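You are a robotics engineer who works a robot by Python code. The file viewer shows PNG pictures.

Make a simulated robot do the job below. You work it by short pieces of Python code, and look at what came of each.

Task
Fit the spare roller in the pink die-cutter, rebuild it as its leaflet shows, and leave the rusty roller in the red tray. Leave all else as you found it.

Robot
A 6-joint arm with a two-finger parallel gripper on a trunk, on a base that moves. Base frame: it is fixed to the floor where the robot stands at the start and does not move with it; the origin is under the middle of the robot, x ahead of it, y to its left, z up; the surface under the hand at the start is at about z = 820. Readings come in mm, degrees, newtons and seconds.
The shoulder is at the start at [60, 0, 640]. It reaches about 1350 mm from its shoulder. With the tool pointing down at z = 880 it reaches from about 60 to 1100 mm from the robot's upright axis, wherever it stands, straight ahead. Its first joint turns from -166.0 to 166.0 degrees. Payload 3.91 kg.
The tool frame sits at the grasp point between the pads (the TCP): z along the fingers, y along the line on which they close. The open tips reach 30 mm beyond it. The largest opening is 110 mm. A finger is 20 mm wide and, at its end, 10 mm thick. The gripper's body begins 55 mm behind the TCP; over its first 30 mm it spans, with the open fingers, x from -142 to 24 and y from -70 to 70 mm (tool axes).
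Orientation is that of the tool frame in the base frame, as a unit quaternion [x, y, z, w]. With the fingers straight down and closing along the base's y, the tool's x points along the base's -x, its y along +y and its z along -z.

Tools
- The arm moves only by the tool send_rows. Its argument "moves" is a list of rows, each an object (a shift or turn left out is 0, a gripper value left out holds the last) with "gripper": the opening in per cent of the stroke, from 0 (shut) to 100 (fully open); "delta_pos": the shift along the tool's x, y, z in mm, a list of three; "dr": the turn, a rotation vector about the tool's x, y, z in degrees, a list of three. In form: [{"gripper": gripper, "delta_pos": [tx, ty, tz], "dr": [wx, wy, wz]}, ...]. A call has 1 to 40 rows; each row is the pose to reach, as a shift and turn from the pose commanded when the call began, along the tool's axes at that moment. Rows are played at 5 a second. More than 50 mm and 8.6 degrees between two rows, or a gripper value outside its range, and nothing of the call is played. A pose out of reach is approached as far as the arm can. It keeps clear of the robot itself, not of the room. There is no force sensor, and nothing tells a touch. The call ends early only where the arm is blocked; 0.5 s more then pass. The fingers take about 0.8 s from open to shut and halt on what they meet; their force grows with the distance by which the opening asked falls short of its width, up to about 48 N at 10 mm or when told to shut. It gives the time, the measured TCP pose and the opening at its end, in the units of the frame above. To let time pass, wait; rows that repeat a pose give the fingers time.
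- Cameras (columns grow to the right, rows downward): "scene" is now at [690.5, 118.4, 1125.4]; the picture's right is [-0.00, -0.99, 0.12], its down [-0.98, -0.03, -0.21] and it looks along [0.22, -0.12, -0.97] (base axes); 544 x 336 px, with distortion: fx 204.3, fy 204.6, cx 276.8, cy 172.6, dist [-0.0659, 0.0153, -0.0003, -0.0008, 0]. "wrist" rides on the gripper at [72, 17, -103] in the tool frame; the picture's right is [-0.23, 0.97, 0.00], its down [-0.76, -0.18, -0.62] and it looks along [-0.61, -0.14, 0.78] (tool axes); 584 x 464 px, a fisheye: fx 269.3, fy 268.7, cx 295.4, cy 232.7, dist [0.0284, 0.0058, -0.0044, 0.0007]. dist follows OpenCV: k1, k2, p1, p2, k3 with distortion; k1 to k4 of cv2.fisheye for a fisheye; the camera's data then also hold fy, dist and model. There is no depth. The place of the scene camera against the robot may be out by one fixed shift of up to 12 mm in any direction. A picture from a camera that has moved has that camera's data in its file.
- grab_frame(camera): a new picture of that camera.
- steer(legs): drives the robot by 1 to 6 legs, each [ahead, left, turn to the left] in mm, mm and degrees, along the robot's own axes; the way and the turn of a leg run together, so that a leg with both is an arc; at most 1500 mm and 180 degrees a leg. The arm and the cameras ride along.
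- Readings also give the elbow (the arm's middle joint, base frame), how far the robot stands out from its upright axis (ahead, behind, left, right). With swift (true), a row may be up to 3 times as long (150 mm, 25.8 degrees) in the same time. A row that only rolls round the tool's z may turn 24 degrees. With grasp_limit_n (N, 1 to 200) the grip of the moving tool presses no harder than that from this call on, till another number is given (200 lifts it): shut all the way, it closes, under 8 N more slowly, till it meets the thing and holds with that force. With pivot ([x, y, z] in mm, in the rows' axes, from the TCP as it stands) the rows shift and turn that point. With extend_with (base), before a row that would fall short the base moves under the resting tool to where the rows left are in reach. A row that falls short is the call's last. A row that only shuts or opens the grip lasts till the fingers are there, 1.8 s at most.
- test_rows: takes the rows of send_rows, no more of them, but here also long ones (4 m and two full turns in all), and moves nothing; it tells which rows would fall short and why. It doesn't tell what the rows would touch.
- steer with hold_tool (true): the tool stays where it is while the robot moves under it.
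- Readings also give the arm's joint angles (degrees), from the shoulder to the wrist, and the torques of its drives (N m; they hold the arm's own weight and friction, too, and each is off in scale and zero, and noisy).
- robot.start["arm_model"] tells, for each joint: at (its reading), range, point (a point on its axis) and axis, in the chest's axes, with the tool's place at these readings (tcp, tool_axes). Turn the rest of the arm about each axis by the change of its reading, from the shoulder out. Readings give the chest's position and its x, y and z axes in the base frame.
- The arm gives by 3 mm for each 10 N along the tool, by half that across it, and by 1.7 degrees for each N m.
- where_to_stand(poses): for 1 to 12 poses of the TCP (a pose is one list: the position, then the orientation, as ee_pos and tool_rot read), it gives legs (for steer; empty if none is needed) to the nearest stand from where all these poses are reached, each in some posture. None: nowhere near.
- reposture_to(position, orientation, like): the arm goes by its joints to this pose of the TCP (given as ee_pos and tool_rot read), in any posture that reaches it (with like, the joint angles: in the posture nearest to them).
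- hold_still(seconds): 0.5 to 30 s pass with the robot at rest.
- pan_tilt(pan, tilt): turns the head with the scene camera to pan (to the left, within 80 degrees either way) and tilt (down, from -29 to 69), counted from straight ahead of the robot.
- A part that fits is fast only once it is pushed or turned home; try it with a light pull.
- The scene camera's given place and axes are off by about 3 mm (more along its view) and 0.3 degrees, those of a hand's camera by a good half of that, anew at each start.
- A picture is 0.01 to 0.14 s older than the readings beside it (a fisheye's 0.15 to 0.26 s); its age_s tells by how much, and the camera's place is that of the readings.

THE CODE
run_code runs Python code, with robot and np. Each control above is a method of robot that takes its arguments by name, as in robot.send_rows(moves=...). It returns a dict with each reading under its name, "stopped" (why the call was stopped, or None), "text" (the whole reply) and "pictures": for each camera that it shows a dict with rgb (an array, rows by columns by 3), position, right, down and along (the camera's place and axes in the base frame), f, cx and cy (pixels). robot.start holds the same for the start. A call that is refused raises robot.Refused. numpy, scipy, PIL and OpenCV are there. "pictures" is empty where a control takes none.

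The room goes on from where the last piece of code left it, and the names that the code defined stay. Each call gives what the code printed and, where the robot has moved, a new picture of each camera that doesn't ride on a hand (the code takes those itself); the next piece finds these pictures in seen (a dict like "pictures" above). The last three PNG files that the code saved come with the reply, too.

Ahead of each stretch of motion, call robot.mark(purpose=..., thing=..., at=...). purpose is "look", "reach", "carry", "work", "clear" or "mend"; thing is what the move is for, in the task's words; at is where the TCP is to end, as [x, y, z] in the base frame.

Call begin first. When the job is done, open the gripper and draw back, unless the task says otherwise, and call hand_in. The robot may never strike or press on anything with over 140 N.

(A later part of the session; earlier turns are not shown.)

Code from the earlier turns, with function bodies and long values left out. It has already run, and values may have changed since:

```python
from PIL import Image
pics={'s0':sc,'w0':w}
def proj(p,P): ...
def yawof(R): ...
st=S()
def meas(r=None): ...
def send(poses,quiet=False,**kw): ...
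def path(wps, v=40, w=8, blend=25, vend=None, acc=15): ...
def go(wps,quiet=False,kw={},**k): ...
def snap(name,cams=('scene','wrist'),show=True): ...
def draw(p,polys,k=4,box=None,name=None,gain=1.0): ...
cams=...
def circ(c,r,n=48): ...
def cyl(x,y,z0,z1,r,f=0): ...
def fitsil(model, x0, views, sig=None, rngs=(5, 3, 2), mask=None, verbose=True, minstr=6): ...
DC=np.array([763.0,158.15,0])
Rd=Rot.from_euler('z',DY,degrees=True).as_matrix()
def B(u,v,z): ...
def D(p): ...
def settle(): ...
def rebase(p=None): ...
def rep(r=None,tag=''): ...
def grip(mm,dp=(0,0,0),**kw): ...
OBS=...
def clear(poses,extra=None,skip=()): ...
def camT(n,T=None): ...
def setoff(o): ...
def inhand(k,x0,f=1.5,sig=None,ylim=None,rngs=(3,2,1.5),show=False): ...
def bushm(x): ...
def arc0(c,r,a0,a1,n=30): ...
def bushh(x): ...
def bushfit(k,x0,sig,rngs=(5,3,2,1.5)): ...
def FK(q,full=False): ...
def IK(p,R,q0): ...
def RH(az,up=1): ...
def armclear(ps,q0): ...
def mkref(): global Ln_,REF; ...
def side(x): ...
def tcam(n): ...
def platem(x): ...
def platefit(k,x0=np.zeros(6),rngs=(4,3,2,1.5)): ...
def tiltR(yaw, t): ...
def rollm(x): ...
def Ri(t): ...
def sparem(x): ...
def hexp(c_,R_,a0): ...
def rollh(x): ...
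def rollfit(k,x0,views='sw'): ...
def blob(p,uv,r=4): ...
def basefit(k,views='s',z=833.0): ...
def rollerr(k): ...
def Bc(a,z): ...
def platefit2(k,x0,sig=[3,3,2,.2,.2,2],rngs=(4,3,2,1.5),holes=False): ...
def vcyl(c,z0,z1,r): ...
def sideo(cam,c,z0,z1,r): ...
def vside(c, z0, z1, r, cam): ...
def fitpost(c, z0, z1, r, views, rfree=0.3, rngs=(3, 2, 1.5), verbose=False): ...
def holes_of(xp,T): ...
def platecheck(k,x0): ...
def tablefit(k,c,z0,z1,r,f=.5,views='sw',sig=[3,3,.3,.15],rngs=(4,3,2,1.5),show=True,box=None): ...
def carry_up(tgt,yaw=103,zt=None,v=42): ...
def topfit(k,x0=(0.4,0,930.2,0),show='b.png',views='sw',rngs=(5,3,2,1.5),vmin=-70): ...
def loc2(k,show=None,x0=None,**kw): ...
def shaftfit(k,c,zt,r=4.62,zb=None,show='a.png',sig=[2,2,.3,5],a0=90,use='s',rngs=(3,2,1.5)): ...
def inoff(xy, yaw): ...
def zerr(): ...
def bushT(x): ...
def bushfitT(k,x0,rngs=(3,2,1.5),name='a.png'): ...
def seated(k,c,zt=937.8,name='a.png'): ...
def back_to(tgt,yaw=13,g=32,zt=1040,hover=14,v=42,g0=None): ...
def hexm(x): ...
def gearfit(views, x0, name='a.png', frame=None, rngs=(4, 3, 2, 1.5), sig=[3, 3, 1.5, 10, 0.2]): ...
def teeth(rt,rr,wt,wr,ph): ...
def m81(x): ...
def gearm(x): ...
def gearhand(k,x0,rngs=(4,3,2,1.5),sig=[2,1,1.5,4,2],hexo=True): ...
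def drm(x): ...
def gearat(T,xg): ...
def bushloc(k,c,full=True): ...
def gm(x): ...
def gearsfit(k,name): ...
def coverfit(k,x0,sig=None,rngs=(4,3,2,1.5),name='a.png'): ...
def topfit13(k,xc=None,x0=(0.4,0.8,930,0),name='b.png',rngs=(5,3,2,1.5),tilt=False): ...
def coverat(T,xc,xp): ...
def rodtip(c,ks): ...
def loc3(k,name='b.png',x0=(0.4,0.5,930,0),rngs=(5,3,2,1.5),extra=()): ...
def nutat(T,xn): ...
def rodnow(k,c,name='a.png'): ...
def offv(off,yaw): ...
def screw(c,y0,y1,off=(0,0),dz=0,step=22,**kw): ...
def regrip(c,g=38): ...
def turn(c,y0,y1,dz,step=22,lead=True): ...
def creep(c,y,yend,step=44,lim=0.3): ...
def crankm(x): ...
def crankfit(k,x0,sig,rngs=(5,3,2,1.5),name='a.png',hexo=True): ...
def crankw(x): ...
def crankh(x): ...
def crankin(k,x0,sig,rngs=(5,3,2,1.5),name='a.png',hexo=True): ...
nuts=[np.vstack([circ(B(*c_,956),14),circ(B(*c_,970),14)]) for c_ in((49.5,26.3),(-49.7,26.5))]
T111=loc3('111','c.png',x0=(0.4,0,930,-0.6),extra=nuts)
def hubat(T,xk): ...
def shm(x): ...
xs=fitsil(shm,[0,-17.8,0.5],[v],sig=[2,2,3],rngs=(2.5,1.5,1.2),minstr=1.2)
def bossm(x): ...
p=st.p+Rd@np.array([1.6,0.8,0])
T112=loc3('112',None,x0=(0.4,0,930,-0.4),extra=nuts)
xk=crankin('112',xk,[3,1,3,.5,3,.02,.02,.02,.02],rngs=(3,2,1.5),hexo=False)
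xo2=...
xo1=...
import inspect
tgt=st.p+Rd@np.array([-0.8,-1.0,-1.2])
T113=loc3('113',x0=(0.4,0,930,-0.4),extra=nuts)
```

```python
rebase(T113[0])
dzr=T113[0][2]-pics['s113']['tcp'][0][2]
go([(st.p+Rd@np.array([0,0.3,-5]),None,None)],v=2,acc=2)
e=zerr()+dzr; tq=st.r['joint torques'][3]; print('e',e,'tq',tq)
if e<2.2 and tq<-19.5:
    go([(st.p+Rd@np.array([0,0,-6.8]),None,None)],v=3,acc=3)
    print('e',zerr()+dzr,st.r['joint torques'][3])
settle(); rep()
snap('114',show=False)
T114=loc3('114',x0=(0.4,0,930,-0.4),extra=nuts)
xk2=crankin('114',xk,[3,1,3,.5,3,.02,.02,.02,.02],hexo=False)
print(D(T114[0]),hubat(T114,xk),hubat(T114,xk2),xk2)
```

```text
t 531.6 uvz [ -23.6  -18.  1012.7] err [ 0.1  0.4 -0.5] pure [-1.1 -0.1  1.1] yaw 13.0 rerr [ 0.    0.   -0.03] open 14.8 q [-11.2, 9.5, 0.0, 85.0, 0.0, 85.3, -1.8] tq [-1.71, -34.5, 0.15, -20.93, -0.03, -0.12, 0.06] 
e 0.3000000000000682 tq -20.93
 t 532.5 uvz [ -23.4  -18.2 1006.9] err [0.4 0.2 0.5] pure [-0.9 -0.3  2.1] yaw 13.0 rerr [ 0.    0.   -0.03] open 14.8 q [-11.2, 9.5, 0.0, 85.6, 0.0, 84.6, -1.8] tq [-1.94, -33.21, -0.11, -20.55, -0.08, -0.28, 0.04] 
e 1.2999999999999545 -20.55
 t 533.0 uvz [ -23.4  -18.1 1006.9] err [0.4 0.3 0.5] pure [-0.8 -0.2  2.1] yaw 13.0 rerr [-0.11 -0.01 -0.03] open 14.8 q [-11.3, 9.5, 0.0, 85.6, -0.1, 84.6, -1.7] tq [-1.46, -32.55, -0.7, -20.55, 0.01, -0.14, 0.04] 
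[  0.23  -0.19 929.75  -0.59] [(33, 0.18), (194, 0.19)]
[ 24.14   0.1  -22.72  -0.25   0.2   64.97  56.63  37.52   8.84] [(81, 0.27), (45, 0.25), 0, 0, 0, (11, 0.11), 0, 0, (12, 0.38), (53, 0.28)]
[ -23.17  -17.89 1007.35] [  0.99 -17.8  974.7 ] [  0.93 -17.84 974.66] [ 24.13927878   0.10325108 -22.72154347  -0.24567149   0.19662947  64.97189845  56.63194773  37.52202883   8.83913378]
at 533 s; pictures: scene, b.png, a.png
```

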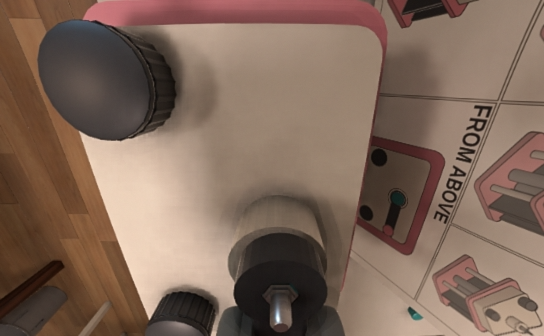

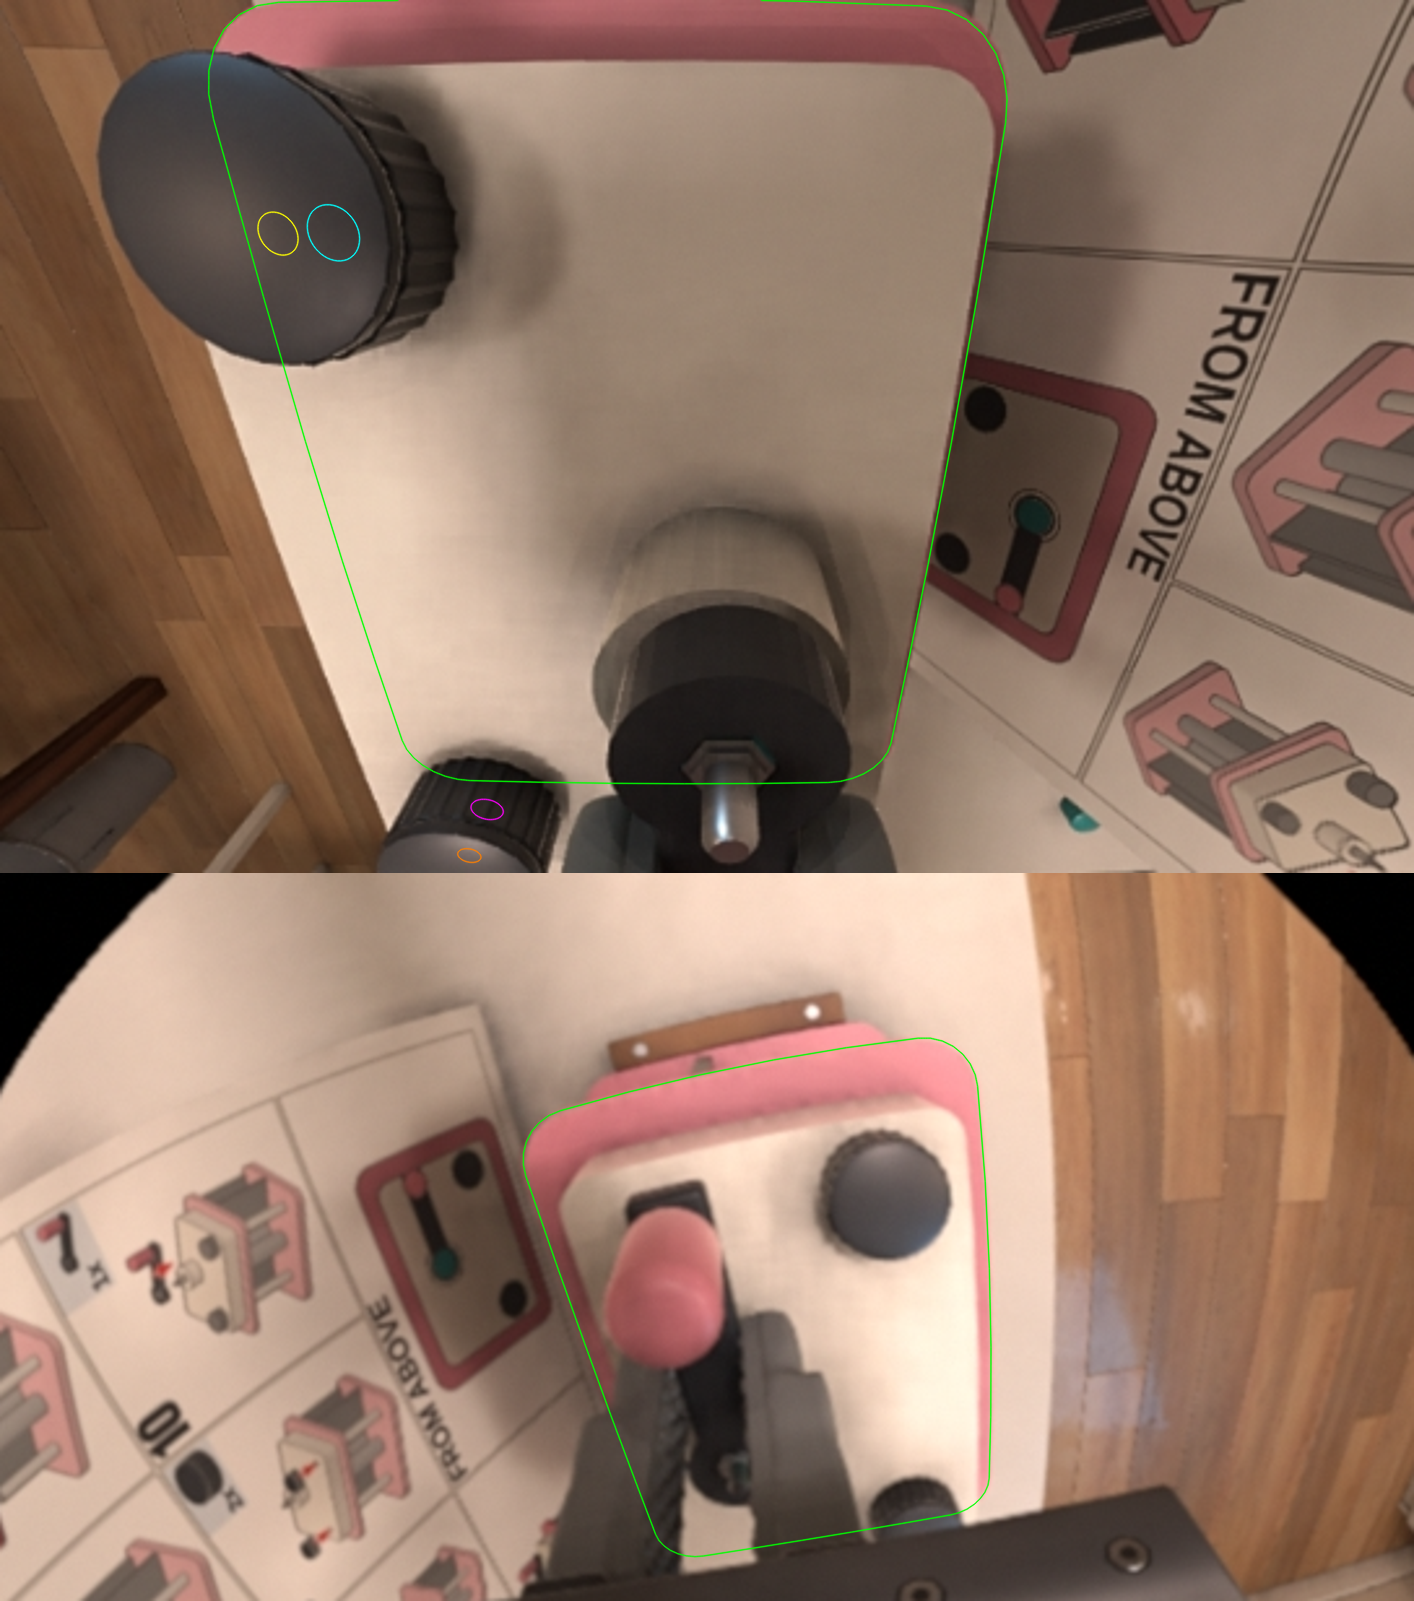

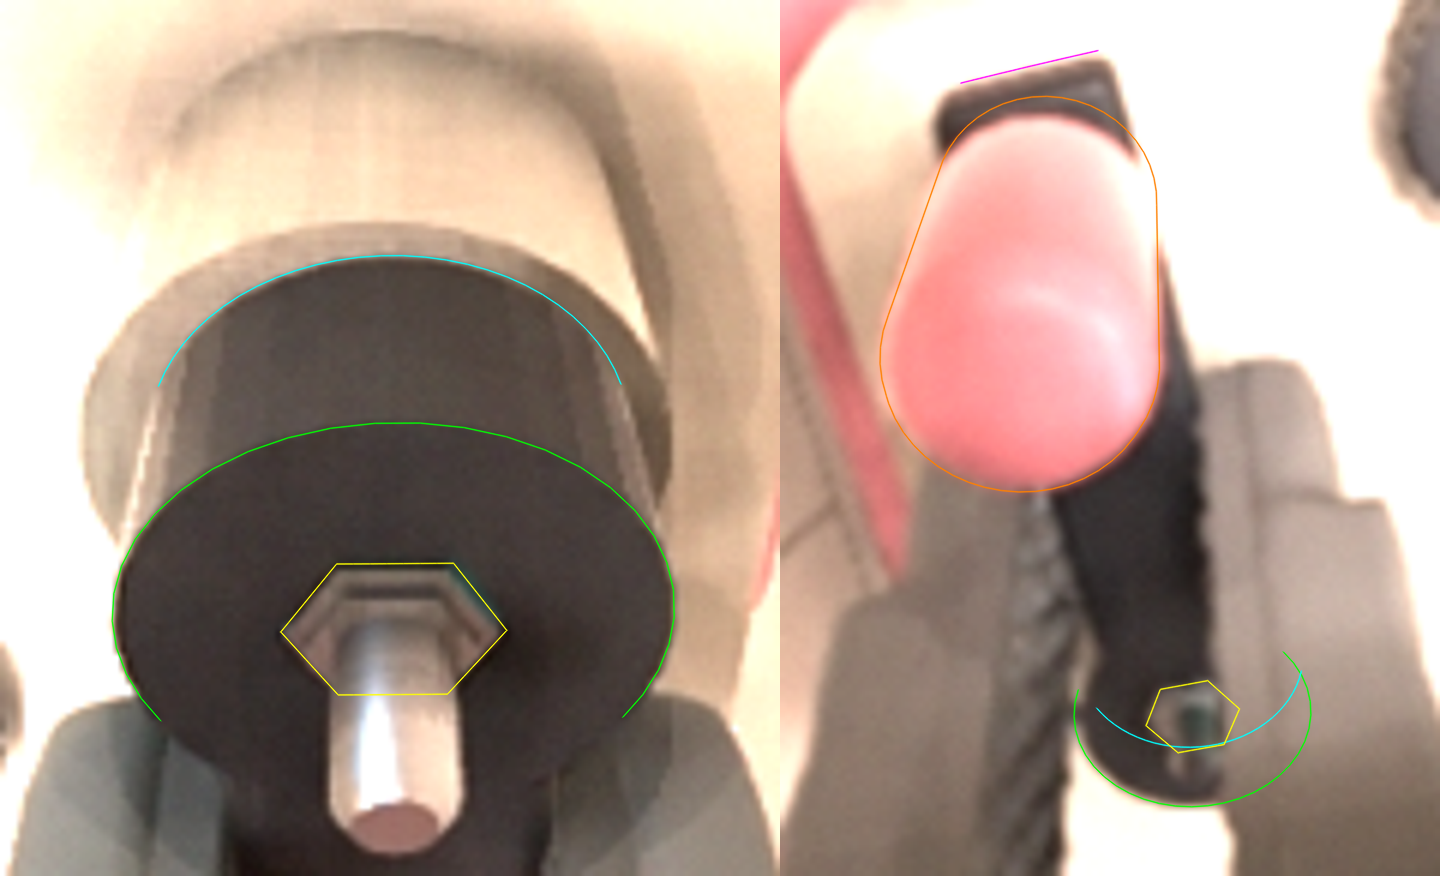

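```python
print(OBS)
for k in ['110','96']:
    try:
        for c in 'sw':
            if c+k not in cams: cams[c+k]=camT(c+k)
        print(k,D(pics['s'+k]['tcp'][0]),[proj(cams[c+k],B(-262,-231.5,830)).round(0) for c in 'sw'])
    except Exception as e: print(k,e)
ks=[k[1:] for k in pics if k[0]=='s' and 'tcp' in pics[k]]
for k in ks:
    p=D(pics['s'+k]['tcp'][0])
    if p[0]<-200 and p[1]<-120 and p[2]<1000: print(k,p,round(yawof(pics['s'+k]['tcp'][1]),1),pics['s'+k].get('open'))
```

```text
{'table': ((-338, -490, 780), (700, 130, 820.6)), 'wall': ((-900, -600, 0), (900, -488, 2000)), 'dc': ((-92, -72, 820), (92, 72, 834)), 'shaft': ((-5, -23, 820), (5, -13, 994)), 'rodF': ((47, 23, 820), (53, 29, 965)), 'rodN': ((-53, 23, 820), (-47, 29, 965)), 'guides': ((-79, -56, 820), (79, -6, 922)), 'tubeF': ((43, 19, 820), (57, 33, 922)), 'tubeN': ((-57, 19, 820), (-42, 33, 922)), 'tray': ((-150, -415, 820), (30, -325, 852)), 'block': ((-275, -15, 820), (-204, 56, 842)), 'spare': ((-12, 6, 820), (13, 30, 949)), 'top': ((-80, -60, 922), (80, 60, 931)), 'cov': ((-66, -47, 930), (66, 47, 957)), 'boss': ((-14, -32, 950), (14, -4, 975)), 'nutF': ((36, 12, 956), (64, 40, 970)), 'nutN': ((-64, 12, 956), (-36, 40, 970))}
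110 [-278.91 -282.53  868.2 ] [array([130., 266.]), array([380., 190.])]
96 [-305.85 -184.6   851.2 ] [array([494., 232.]), array([242., 264.])]
11 [-264.08 -234.54  862.8 ] 12.7 18.9
12 [-261.69 -231.29  850.7 ] 12.7 18.9
13 [-263.7  -232.88  851.  ] 12.7 35.7
18 [-277.21 -283.64  922.9 ] 12.9 35.6
32 [-265.07 -380.32  857.7 ] 12.9 93.6
81 [-260.91 -130.19  867.1 ] 13.0 46.1
86 [-304.02 -131.15  851.5 ] 13.1 45.9
91 [-263.93 -379.35  887.  ] 12.9 110.1
96 [-305.85 -184.6   851.2 ] 12.9 38.7
104 [-261.27 -184.39  852.9 ] 13.0 38.1
110 [-278.91 -282.53  868.2 ] 13.1 29.2
at 533 s; pictures: none, as the robot has not moved
```

```python
for k in ['13','18','104','110','96']:
    for c in 'sw':
        if c+k not in cams: cams[c+k]=camT(c+k)
    vs=''
    for c in 'sw':
        uv=proj(cams[c+k],B(-262,-231.5,828)); H,W=cams[c+k]['rgb'].shape[:2]
        print(k,c,uv.round(0),end=' ')
    print()
ims=[]
for k in ['110','96','104','18']:
    row=[]
    for c in 'sw':
        v=cams[c+k]; uv=proj(v,B(-262,-231.5,828)); H,W=v['rgb'].shape[:2]
        x0=int(np.clip(uv[0]-45,0,W-90)); y0=int(np.clip(uv[1]-45,0,H-90))
        row.append(draw(v,[circ(B(-262,-231.5,834),10),circ(B(-262,-231.5,820.3),10)],4,(x0,y0,x0+90,y0+90),gain=1.2))
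    ims.append(np.vstack(row))
Image.fromarray(np.hstack(ims)).save('a.png')
print([k for k in pics if k[0]=='s'][:20])
```

```text
13 s [276. 343.] 13 w [297. 196.] 
18 s [190. 193.] 18 w [362. 153.] 
104 s [424. 335.] 104 w [216. 208.] 
110 s [133. 261.] 110 w [379. 188.] 
96 s [485. 226.] 96 w [242. 262.] 
['s0', 's1', 's2', 's3', 's4', 's5', 's6', 's7', 's8', 's9', 's10', 's11', 's12', 's13', 's14', 's15', 's16', 's17', 's18', 's19']
at 533 s; pictures: a.png
```

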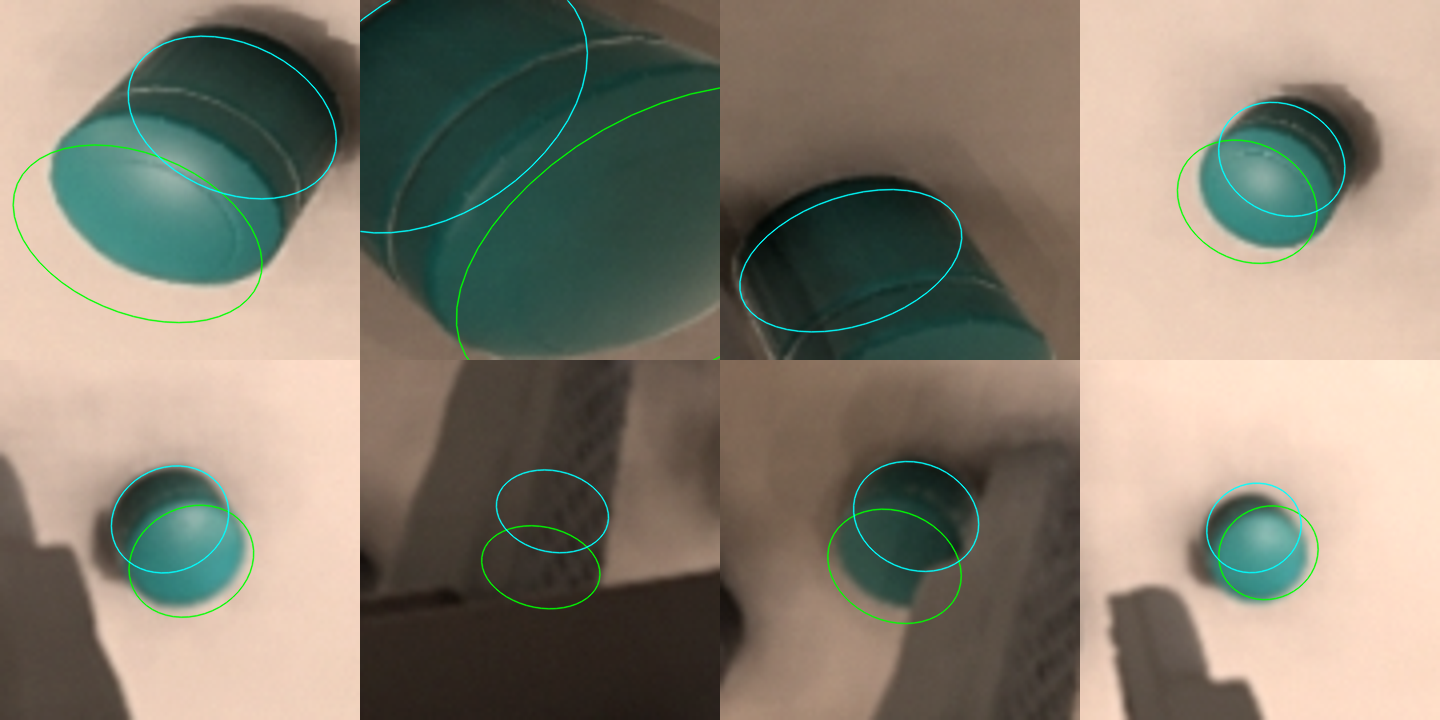

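```python
def capfit(k,views='sw',x0=(-261.5,-231.8,820.3,11,9.9),sig=(3,3,.3,3,.3),f=1.2,rngs=(5,3,2,1.5)):
    vs=[cams[v+k] for v in views]
    def mdl(x):
        C=B(x[0],x[1],0); return [(cyl(C[0],C[1],x[2],x[2]+x[3],x[4],f),'hull')]
    x=fitsil(mdl,x0,vs,sig=list(sig),rngs=rngs,minstr=4)
    ims=[]
    for v in vs:
        uv=proj(v,B(x[0],x[1],x[2]+x[3]/2)); H,W=v['rgb'].shape[:2]; a=int(np.clip(uv[0]-45,0,W-90)); b=int(np.clip(uv[1]-45,0,H-90))
        ims.append(draw(v,[circ(B(x[0],x[1],x[2]+x[3]),x[4]-f),circ(B(x[0],x[1],x[2]+x[3]-f),x[4]),circ(B(x[0],x[1],x[2]),x[4])],7,(a,b,a+90,b+90),gain=1.3))
    return x,np.hstack(ims)
x1,i1=capfit('110'); x2,i2=capfit('18')
Image.fromarray(np.vstack([i1,i2])).save('a.png')
```

```text
[-261.48 -232.03  819.35   12.12    9.87] [(106, 0.19), (51, 0.26)]
[-260.77 -233.68  820.53   12.43    9.79] [(60, 0.12), (38, 0.62)]
at 533 s; pictures: a.png
```

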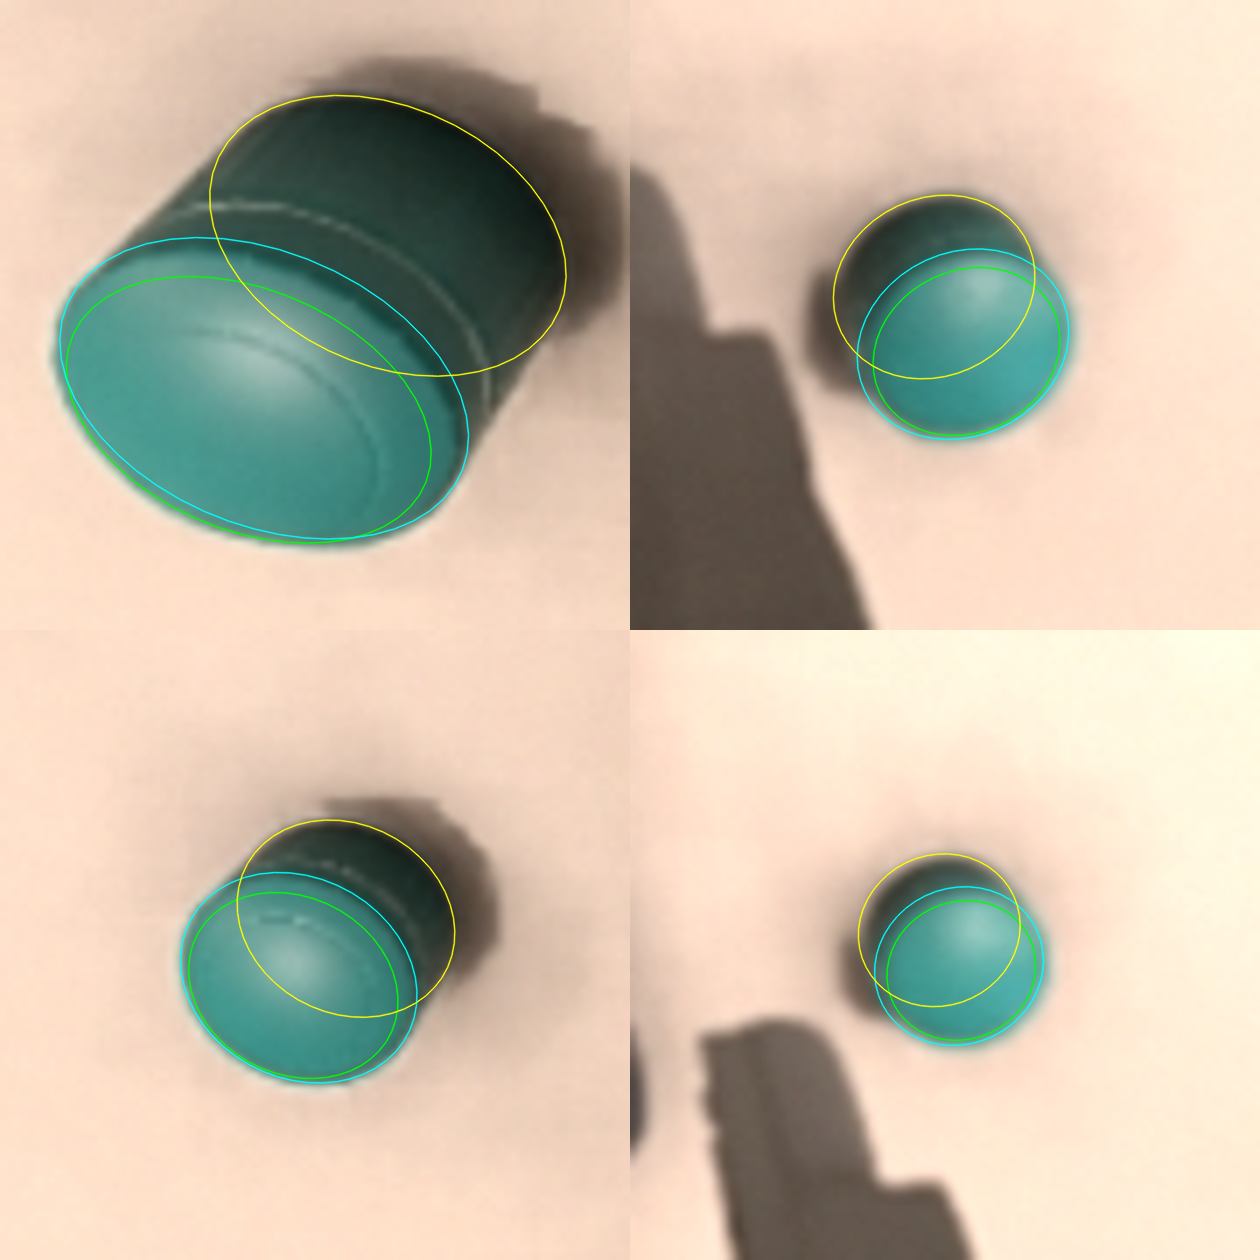

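```python
for i,(p,R,g,r) in enumerate(st.log[:26]):
    print(i,r['clock'],D(p).round(1),D(r['ee_pos']).round(1),round(g),r['opening'],r['joint torques'][1],r['joint torques'][3])
OBS['crank']=((-68,-26,974),(13,-10,985)); OBS['handle']=((-66,-27,975),(-48,-9,1021))
sv=(st.p.copy(),st.R.copy(),st.g)
st.g=28/1.1
wps=[(B(-23.2,-18,1068),None,None),(B(-150,-30,1062),None,34),(B(-268,-105,1000),None,None),(B(-263,-225,910),None,None),(B(-261.4,-232.3,870),None,None)]
ps=path(wps,v=40,blend=25)
print(len(ps),clear(ps[4:]))
for p in ps: print(D(p[0]).round(0),clear([p])[:2])
st.p,st.R,st.g=sv
```

```text
0 6.5 [ -95.2    1.2 1105. ] [ -95.8   -0.8 1107.4] 68 74.9 -26.76 -20.86
1 7.9 [  -1.7  -16.2 1078. ] [  -4.   -18.8 1079.1] 40 43.9 -36.31 -21.41
2 10.3 [  -0.   -17.9 1015.5] [   1.4  -13.3 1013.8] 31 34.2 -36.61 -20.95
3 11.7 [  -0.   -17.9 1014.8] [  -0.5  -21.3 1016.8] 25 27.3 -35.46 -20.95
4 13.3 [   0.2  -17.1 1014.8] [  -0.5  -18.3 1015.8] 0 18.9 -37.54 -24.63
5 15.1 [   0.2  -17.1 1050.8] [   0.8  -19.4 1053. ] 0 18.9 -35.42 -21.21
6 19.1 [-262. -232.  860.] [-264.1 -234.5  862.8] 0 18.9 -17.8 -20.28
7 20.0 [-262.  -232.   849.5] [-261.7 -231.3  850.7] 0 18.9 -18.02 -19.85
8 20.4 [-262. -232.  848.] [-262.  -231.5  850.6] 0 18.9 -15.28 -16.9
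9 21.0 [-262. -232.  848.] [-263.7 -232.9  851. ] 33 35.7 -15.7 -17.44
10 25.1 [ -24.   -17.7 1030. ] [ -23.9  -15.2 1032.2] 27 29.8 -33.46 -21.2
11 28.8 [ -24.   -17.3 1005.5] [ -24.   -17.3 1003.6] 24 25.9 -33.68 -21.8
12 29.3 [ -24.   -17.3 1005.5] [ -24.   -17.  1004.1] 0 14.5 -33.43 -22.09
13 30.7 [ -24.   -17.3 1045.5] [ -23.2  -19.  1045.2] 0 14.5 -33.07 -21.42
14 35.0 [-278. -283.  860.] [-276.3 -282.6  858.4] 0 14.4 -19.08 -21.13
15 35.7 [-278.  -283.   852.1] [-277.8 -282.4  851. ] 0 14.5 -14.75 -15.59
16 36.3 [-278.  -283.   852.1] [-278.6 -282.2  850.7] 27 29.9 -17.45 -18.11
17 38.1 [-278.  -283.   927.1] [-277.2 -283.6  922.9] 33 35.6 -17.73 -21.42
18 43.7 [  49.6   25.8 1015. ] [  50.1   24.8 1011.7] 38 41.6 -40.55 -20.99
19 46.0 [ 50.   25.6 988.3] [ 50.   25.3 988.1] 34 36.7 -40.61 -20.22
20 46.5 [ 50.   25.6 988.3] [ 49.6  25.4 987.9] 0 25.5 -39.13 -21.07
21 47.7 [ 50.   25.6 988.3] [ 51.   25.9 988.6] 0 25.2 -42.01 -21.29
22 49.2 [ 50.   25.6 988.3] [ 51.3  25.6 988.7] 0 25.2 -43.99 -20.14
23 50.8 [ 50.   25.6 989.5] [ 50.9  26.5 989.1] 0 24.9 -46.14 -21.71
24 52.6 [ 50.8  26.  990.6] [ 48.9  26.2 989.4] 0 25.5 -43.66 -24.54
25 53.0 [ 50.8  26.  993.6] [ 49.   26.1 989.5] 0 25.5 -47.47 -27.15
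16 [(('head', 'leaf'), 18), (('fing', 'table'), 19), (('fing', 'handle'), 41), (('head', 'handle'), 51), (('fing', 'crank'), 61), (('head', 'tray'), 68)]
[ -24.  -18. 1020.] [(('fing', 'crank'), 8), (('fing', 'shaft'), 12)]
[ -24.  -18. 1048.] [(('fing', 'handle'), 15), (('fing', 'shaft'), 27)]
[ -41.  -20. 1067.] [(('fing', 'handle'), 16), (('fing', 'shaft'), 51)]
[ -78.  -23. 1065.] [(('fing', 'handle'), 15), (('fing', 'crank'), 50)]
[-115.  -27. 1064.] [(('fing', 'handle'), 41), (('fing', 'crank'), 61)]
[-151.  -33. 1059.] [(('head', 'handle'), 58), (('fing', 'handle'), 75)]
[-181.  -50. 1046.] [(('head', 'handle'), 51), (('head', 'crank'), 84)]
[-210.  -68. 1031.] [(('head', 'handle'), 61), (('head', 'crank'), 84)]
[-238.  -86. 1016.] [(('head', 'leaf'), 70), (('head', 'handle'), 86)]
[-263. -106.  999.] [(('head', 'leaf'), 59), (('head', 'handle'), 103)]
[-267. -134.  978.] [(('head', 'leaf'), 38), (('body', 'leaf'), 109)]
[-266. -164.  956.] [(('head', 'leaf'), 22), (('fing', 'table'), 105)]
[-264. -194.  933.] [(('head', 'leaf'), 20), (('fing', 'table'), 83)]
[-263. -221.  909.] [(('head', 'leaf'), 19), (('fing', 'table'), 59)]
[-262. -230.  884.] [(('head', 'leaf'), 18), (('fing', 'table'), 33)]
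[-261. -232.  870.] [(('head', 'leaf'), 18), (('fing', 'table'), 19)]
at 533 s; pictures: none, as the robot has not moved
```

```python
robot.mark(purpose='clear',thing='crank',at=[float(x) for x in B(-23.2,-18,1068)])
grip(28,quiet=True)
setoff((-2.3,0.3,1.2))
robot.mark(purpose='reach',thing='cap',at=[float(x) for x in B(-261.4,-232.3,851.3)])
wps=[(B(*(D(st.p)[:2]),1070),None,None),(B(-150,-30,1062),None,34),(B(-268,-105,1000),None,None),(B(-263,-225,910),None,None),(B(-261.4,-232.3,868),None,None)]
go(wps,v=40,blend=22)
settle(); rep()
snap('115',show=False)
for c in 'sw': cams[c+'115']=camT(c+'115')
x1,i1=capfit('115',x0=(-261.4,-232.3,820.3,12.2,9.9),sig=(3,3,1.5,.2,.2))
Image.fromarray(i1).save('a.png')
print(D(meas()[0]))
```

```text
t 537.9 uvz [-259.7 -230.7  869.5] err [1.7 1.6 1.5] pure [-0.6  1.9  2.7] yaw 13.0 rerr [-0.11 -0.01 -0.03] open 33.7 q [14.0, -5.7, 0.0, 117.3, 0.0, 68.1, -27.1] tq [-1.64, -17.93, -0.17, -20.19, 0.02, -0.13, 0.04] 
 t 538.4 uvz [-259.6 -230.7  869.5] err [1.8 1.6 1.5] pure [-0.5  1.9  2.7] yaw 13.0 rerr [-0.11 -0.01 -0.03] open 33.7 q [14.1, -5.7, 0.0, 117.3, 0.0, 68.1, -27.1] tq [-1.05, -17.5, -0.17, -20.78, -0.03, -0.1, -0.12] 
[-260.91 -232.15  820.92   12.4     9.8 ] [(93, 0.17), (54, 0.14)]
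[-259.61 -230.74  869.5 ]
at 538 s; pictures: scene, a.png
```

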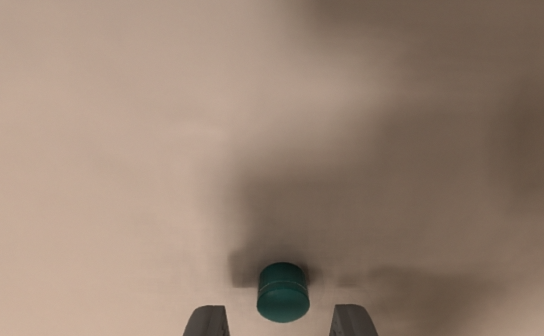

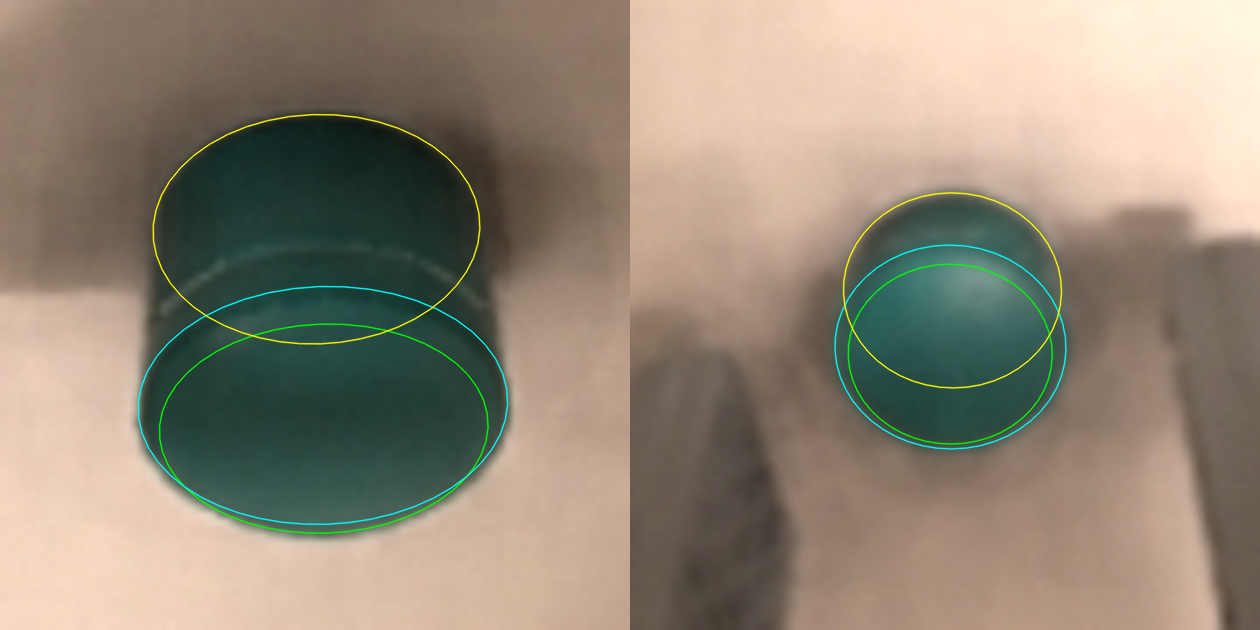

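```python
rebase()
go([(B(-260.8,-232.1,853.0),None,28)],v=8,acc=5)
p=D(meas()[0]); print(p)
dp=np.array([-260.9,-232.15,852.7])-p
if np.abs(dp).max()>0.9: print('off',dp)
else:
    send([(st.p,st.R,0)],grasp_limit_n=200)
snap('116',show=False)
xc=inhand('116',[0,0,-31.8,12.3,9.85],f=1.2,show=True)
```

```text
t 539.7 uvz [-262.6 -233.8  851.2] err [-1.8 -1.7 -1.8] pure [-2.3  0.2  0.9] yaw 13.0 rerr [-0.01  0.11 -0.03] open 28.7 q [14.3, -5.1, 0.0, 118.7, 0.0, 66.3, -27.3] tq [-1.81, -17.76, -0.05, -20.29, -0.07, -0.05, 0.16] 
[-262.56 -233.75  851.2 ]
off [1.66 1.6  1.5 ]
[ -0.05   1.13 -31.34  12.26   9.81] [(26, 0.51), (38, 0.23)]
at 540 s; pictures: scene, a.png
```

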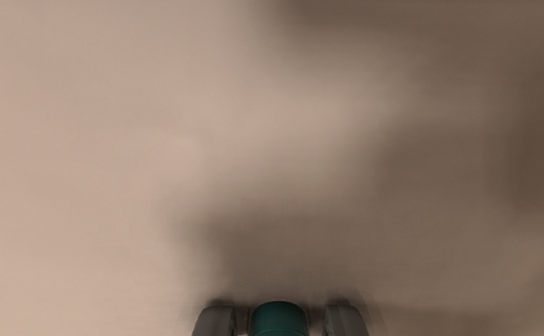

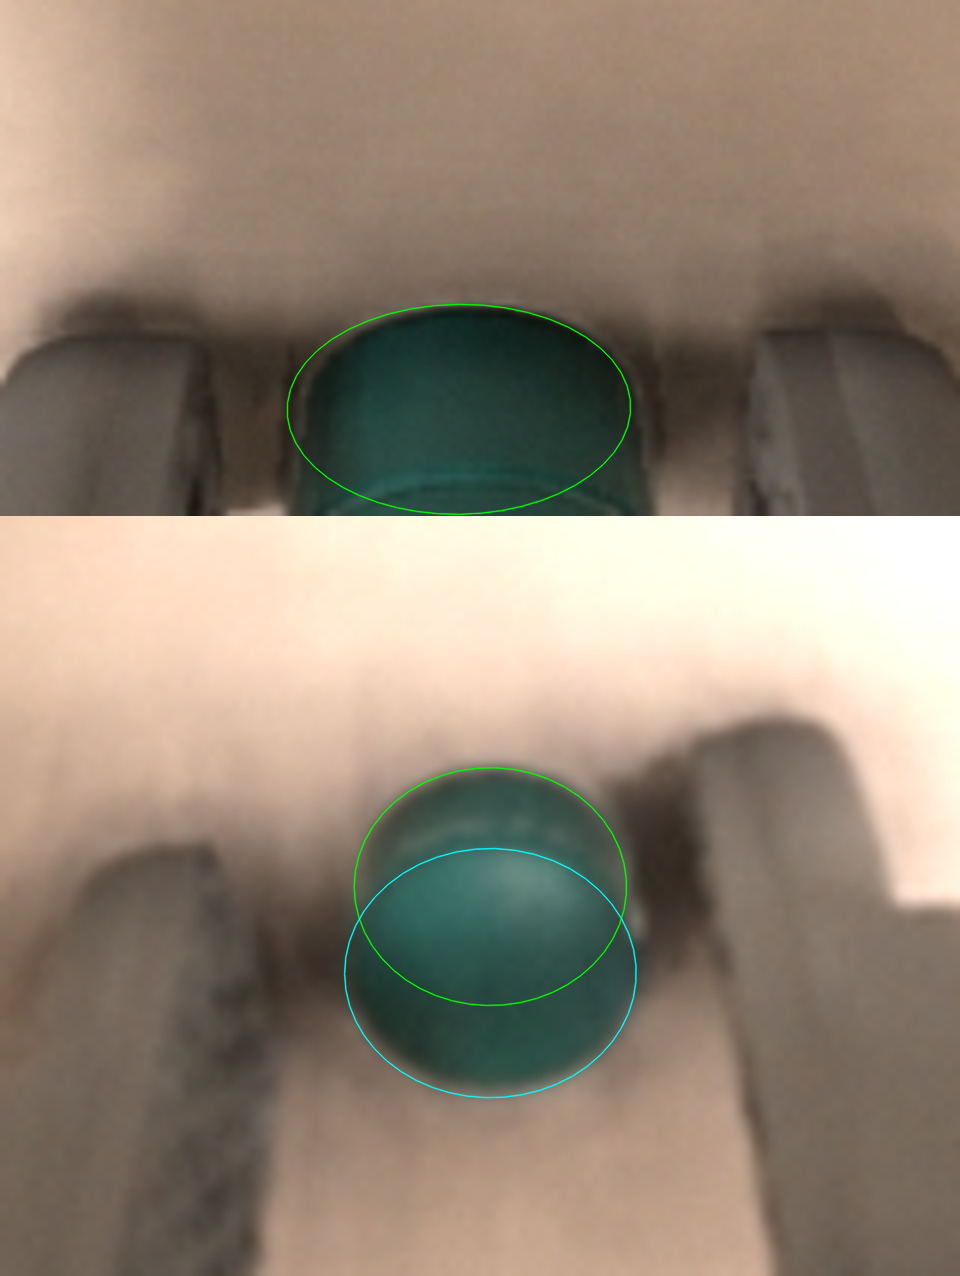

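```python
send([(st.p+Rd@np.array([0,0.5,0.6]),st.R,0)],grasp_limit_n=200)
op=st.r['opening']
if 17<op<21:
    setoff((-2.0,0.3,1.2))
    robot.mark(purpose='carry',thing='cap',at=[float(x) for x in B(0.3,-18,1038)])
    wps=[(B(-263,-229,910),None,None),(B(-268,-105,1003),None,None),(B(-150,-30,1064),None,None),(B(-3,-18,1072),None,None),(B(0.3,-18,1038),None,None)]
    ps=path(wps,v=40,blend=22,vend=10); print(clear(ps[1:]))
    send(ps)
    settle(); rep()
    snap('117',show=False)
    T117=loc3('117',x0=(0.4,0,930,-0.4),extra=nuts)
    xc=inhand('117',[0,0,-31.8,12.3,9.85],f=1.2,show=True)
    print(D(T117[0]),nutat(T117,xc))
```

```text
t 540.5 uvz [-262.3 -232.6  851.4] err [-1.5 -1.  -2.2] pure [-2.   0.9  0.5] yaw 13.0 rerr [ 0.1   0.13 -0.03] open 18.7 q [14.3, -5.1, 0.0, 118.6, 0.0, 66.4, -27.3] tq [-1.72, -18.57, -0.46, -20.62, -0.04, 0.01, 0.07] 
[(('fing', 'shaft'), 14), (('fing', 'handle'), 18), (('head', 'leaf'), 19), (('fing', 'crank'), 23), (('fing', 'boss'), 33), (('fing', 'table'), 43)]
 t 545.0 uvz [   2.1  -18.6 1037.1] err [ 1.8 -0.6 -0.9] pure [-0.2 -0.3  0.3] yaw 13.0 rerr [-0.01  0.11 -0.03] open 18.7 q [-11.2, 12.0, 0.0, 79.2, 0.0, 88.6, -1.8] tq [-1.18, -36.16, -0.05, -21.24, 0.0, -0.09, 0.01] 
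 t 545.5 uvz [   2.2  -18.5 1036.9] err [ 1.9 -0.5 -1.1] pure [-0.1 -0.2  0.1] yaw 13.0 rerr [ 0.1   0.13 -0.03] open 18.7 q [-11.2, 12.0, 0.0, 79.2, 0.0, 88.6, -1.8] tq [-1.51, -36.09, -0.18, -21.0, -0.09, -0.14, -0.02] 
[  1.94   0.5  930.3   -0.5 ] [(188, 0.16), (215, 0.14)]
[ -0.36   0.03 -31.01  12.33  10.03] [(27, 0.18), (32, 0.2)]
[   0.67  -19.02 1036.8 ] [   0.26  -18.92 1005.79]
at 545 s; pictures: scene, b.png, a.png
```

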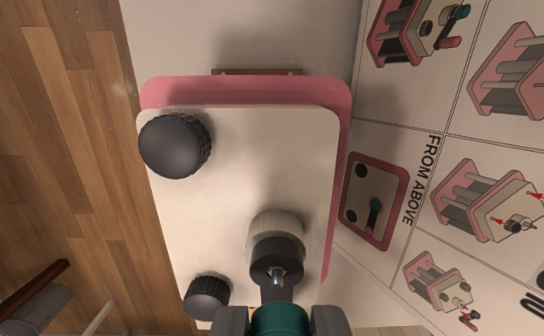

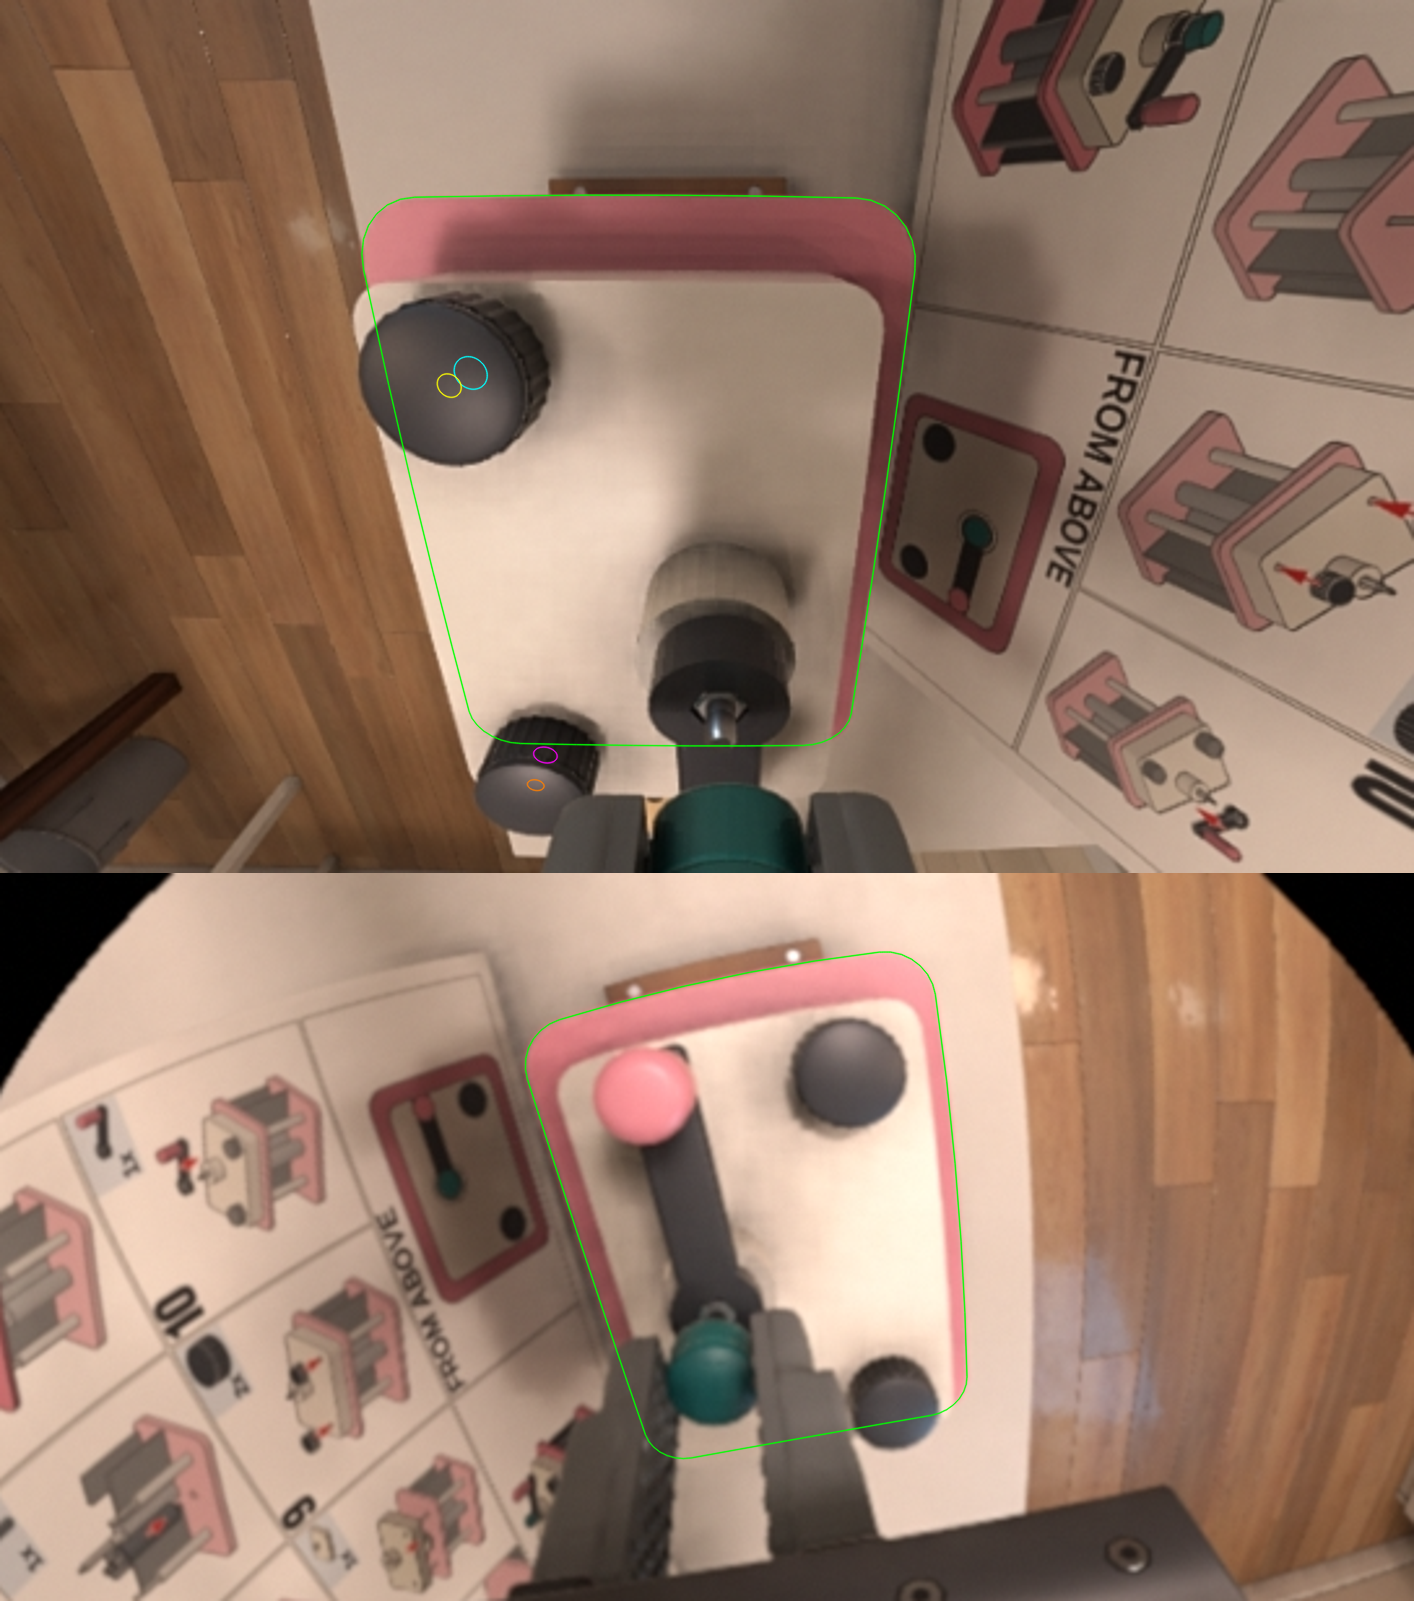

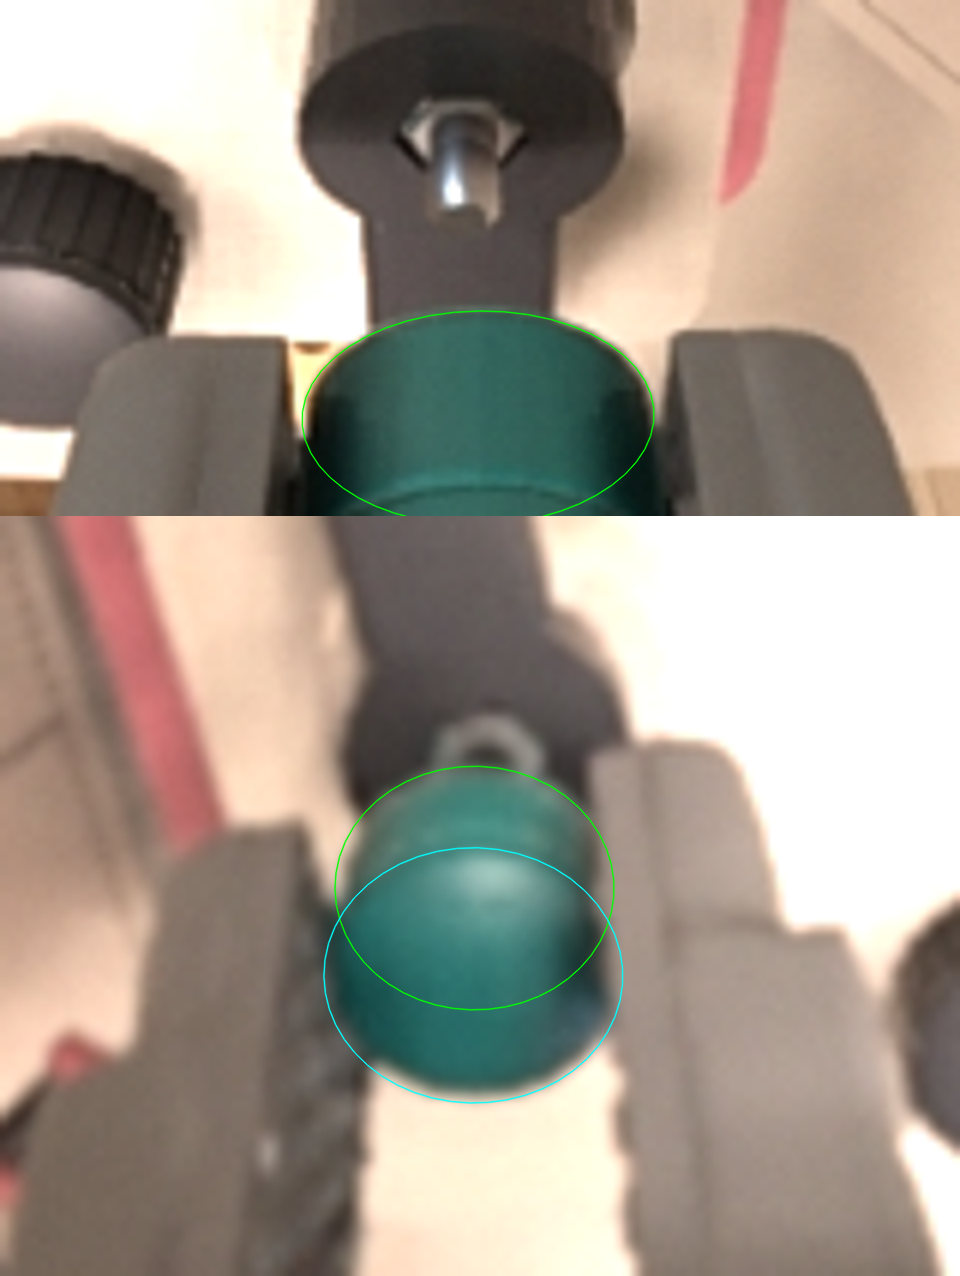

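```python
v=cams['s117']; w=cams['w117']
pol=[circ(B(0.37,-18.03,992.1),2.5),circ(B(0.37,-18.03,985.2),2.5),circ(B(0.37,-18.03,984.6),11.9)]
a=draw(v,pol,12,(245,240,315,310),gain=1.8); b=draw(w,pol,12,(260,150,330,220),gain=1.5)
Image.fromarray(np.hstack([a,b])).save('a.png')
for k in range(3,12):
    k=str(k)
    if 's'+k in pics and 'tcp' in pics['s'+k]: print(k,D(pics['s'+k]['tcp'][0]),pics['s'+k].get('open'),pics['s'+k].get('head'))
```

```text
3 [-204.51   18.25 1089.3 ] 110.0 (-0.1, 22.1)
4 [ -95.82   -0.8  1107.4 ] 74.9 (-0.1, 22.1)
5 [  -4.02  -18.83 1079.1 ] 43.9 (-0.1, 22.1)
6 [  -4.34  -18.86 1079.3 ] 43.9 (-0.1, 22.1)
7 [   1.45  -13.31 1013.8 ] 34.2 (-0.1, 22.1)
8 [  -0.48  -21.28 1016.8 ] 27.3 (-0.1, 22.1)
9 [  -0.51  -18.3  1015.8 ] 18.9 (-0.1, 22.1)
10 [   0.77  -19.42 1053.  ] 18.9 (-0.1, 22.1)
11 [-264.08 -234.54  862.8 ] 18.9 (-0.1, 22.1)
at 545 s; pictures: a.png
```

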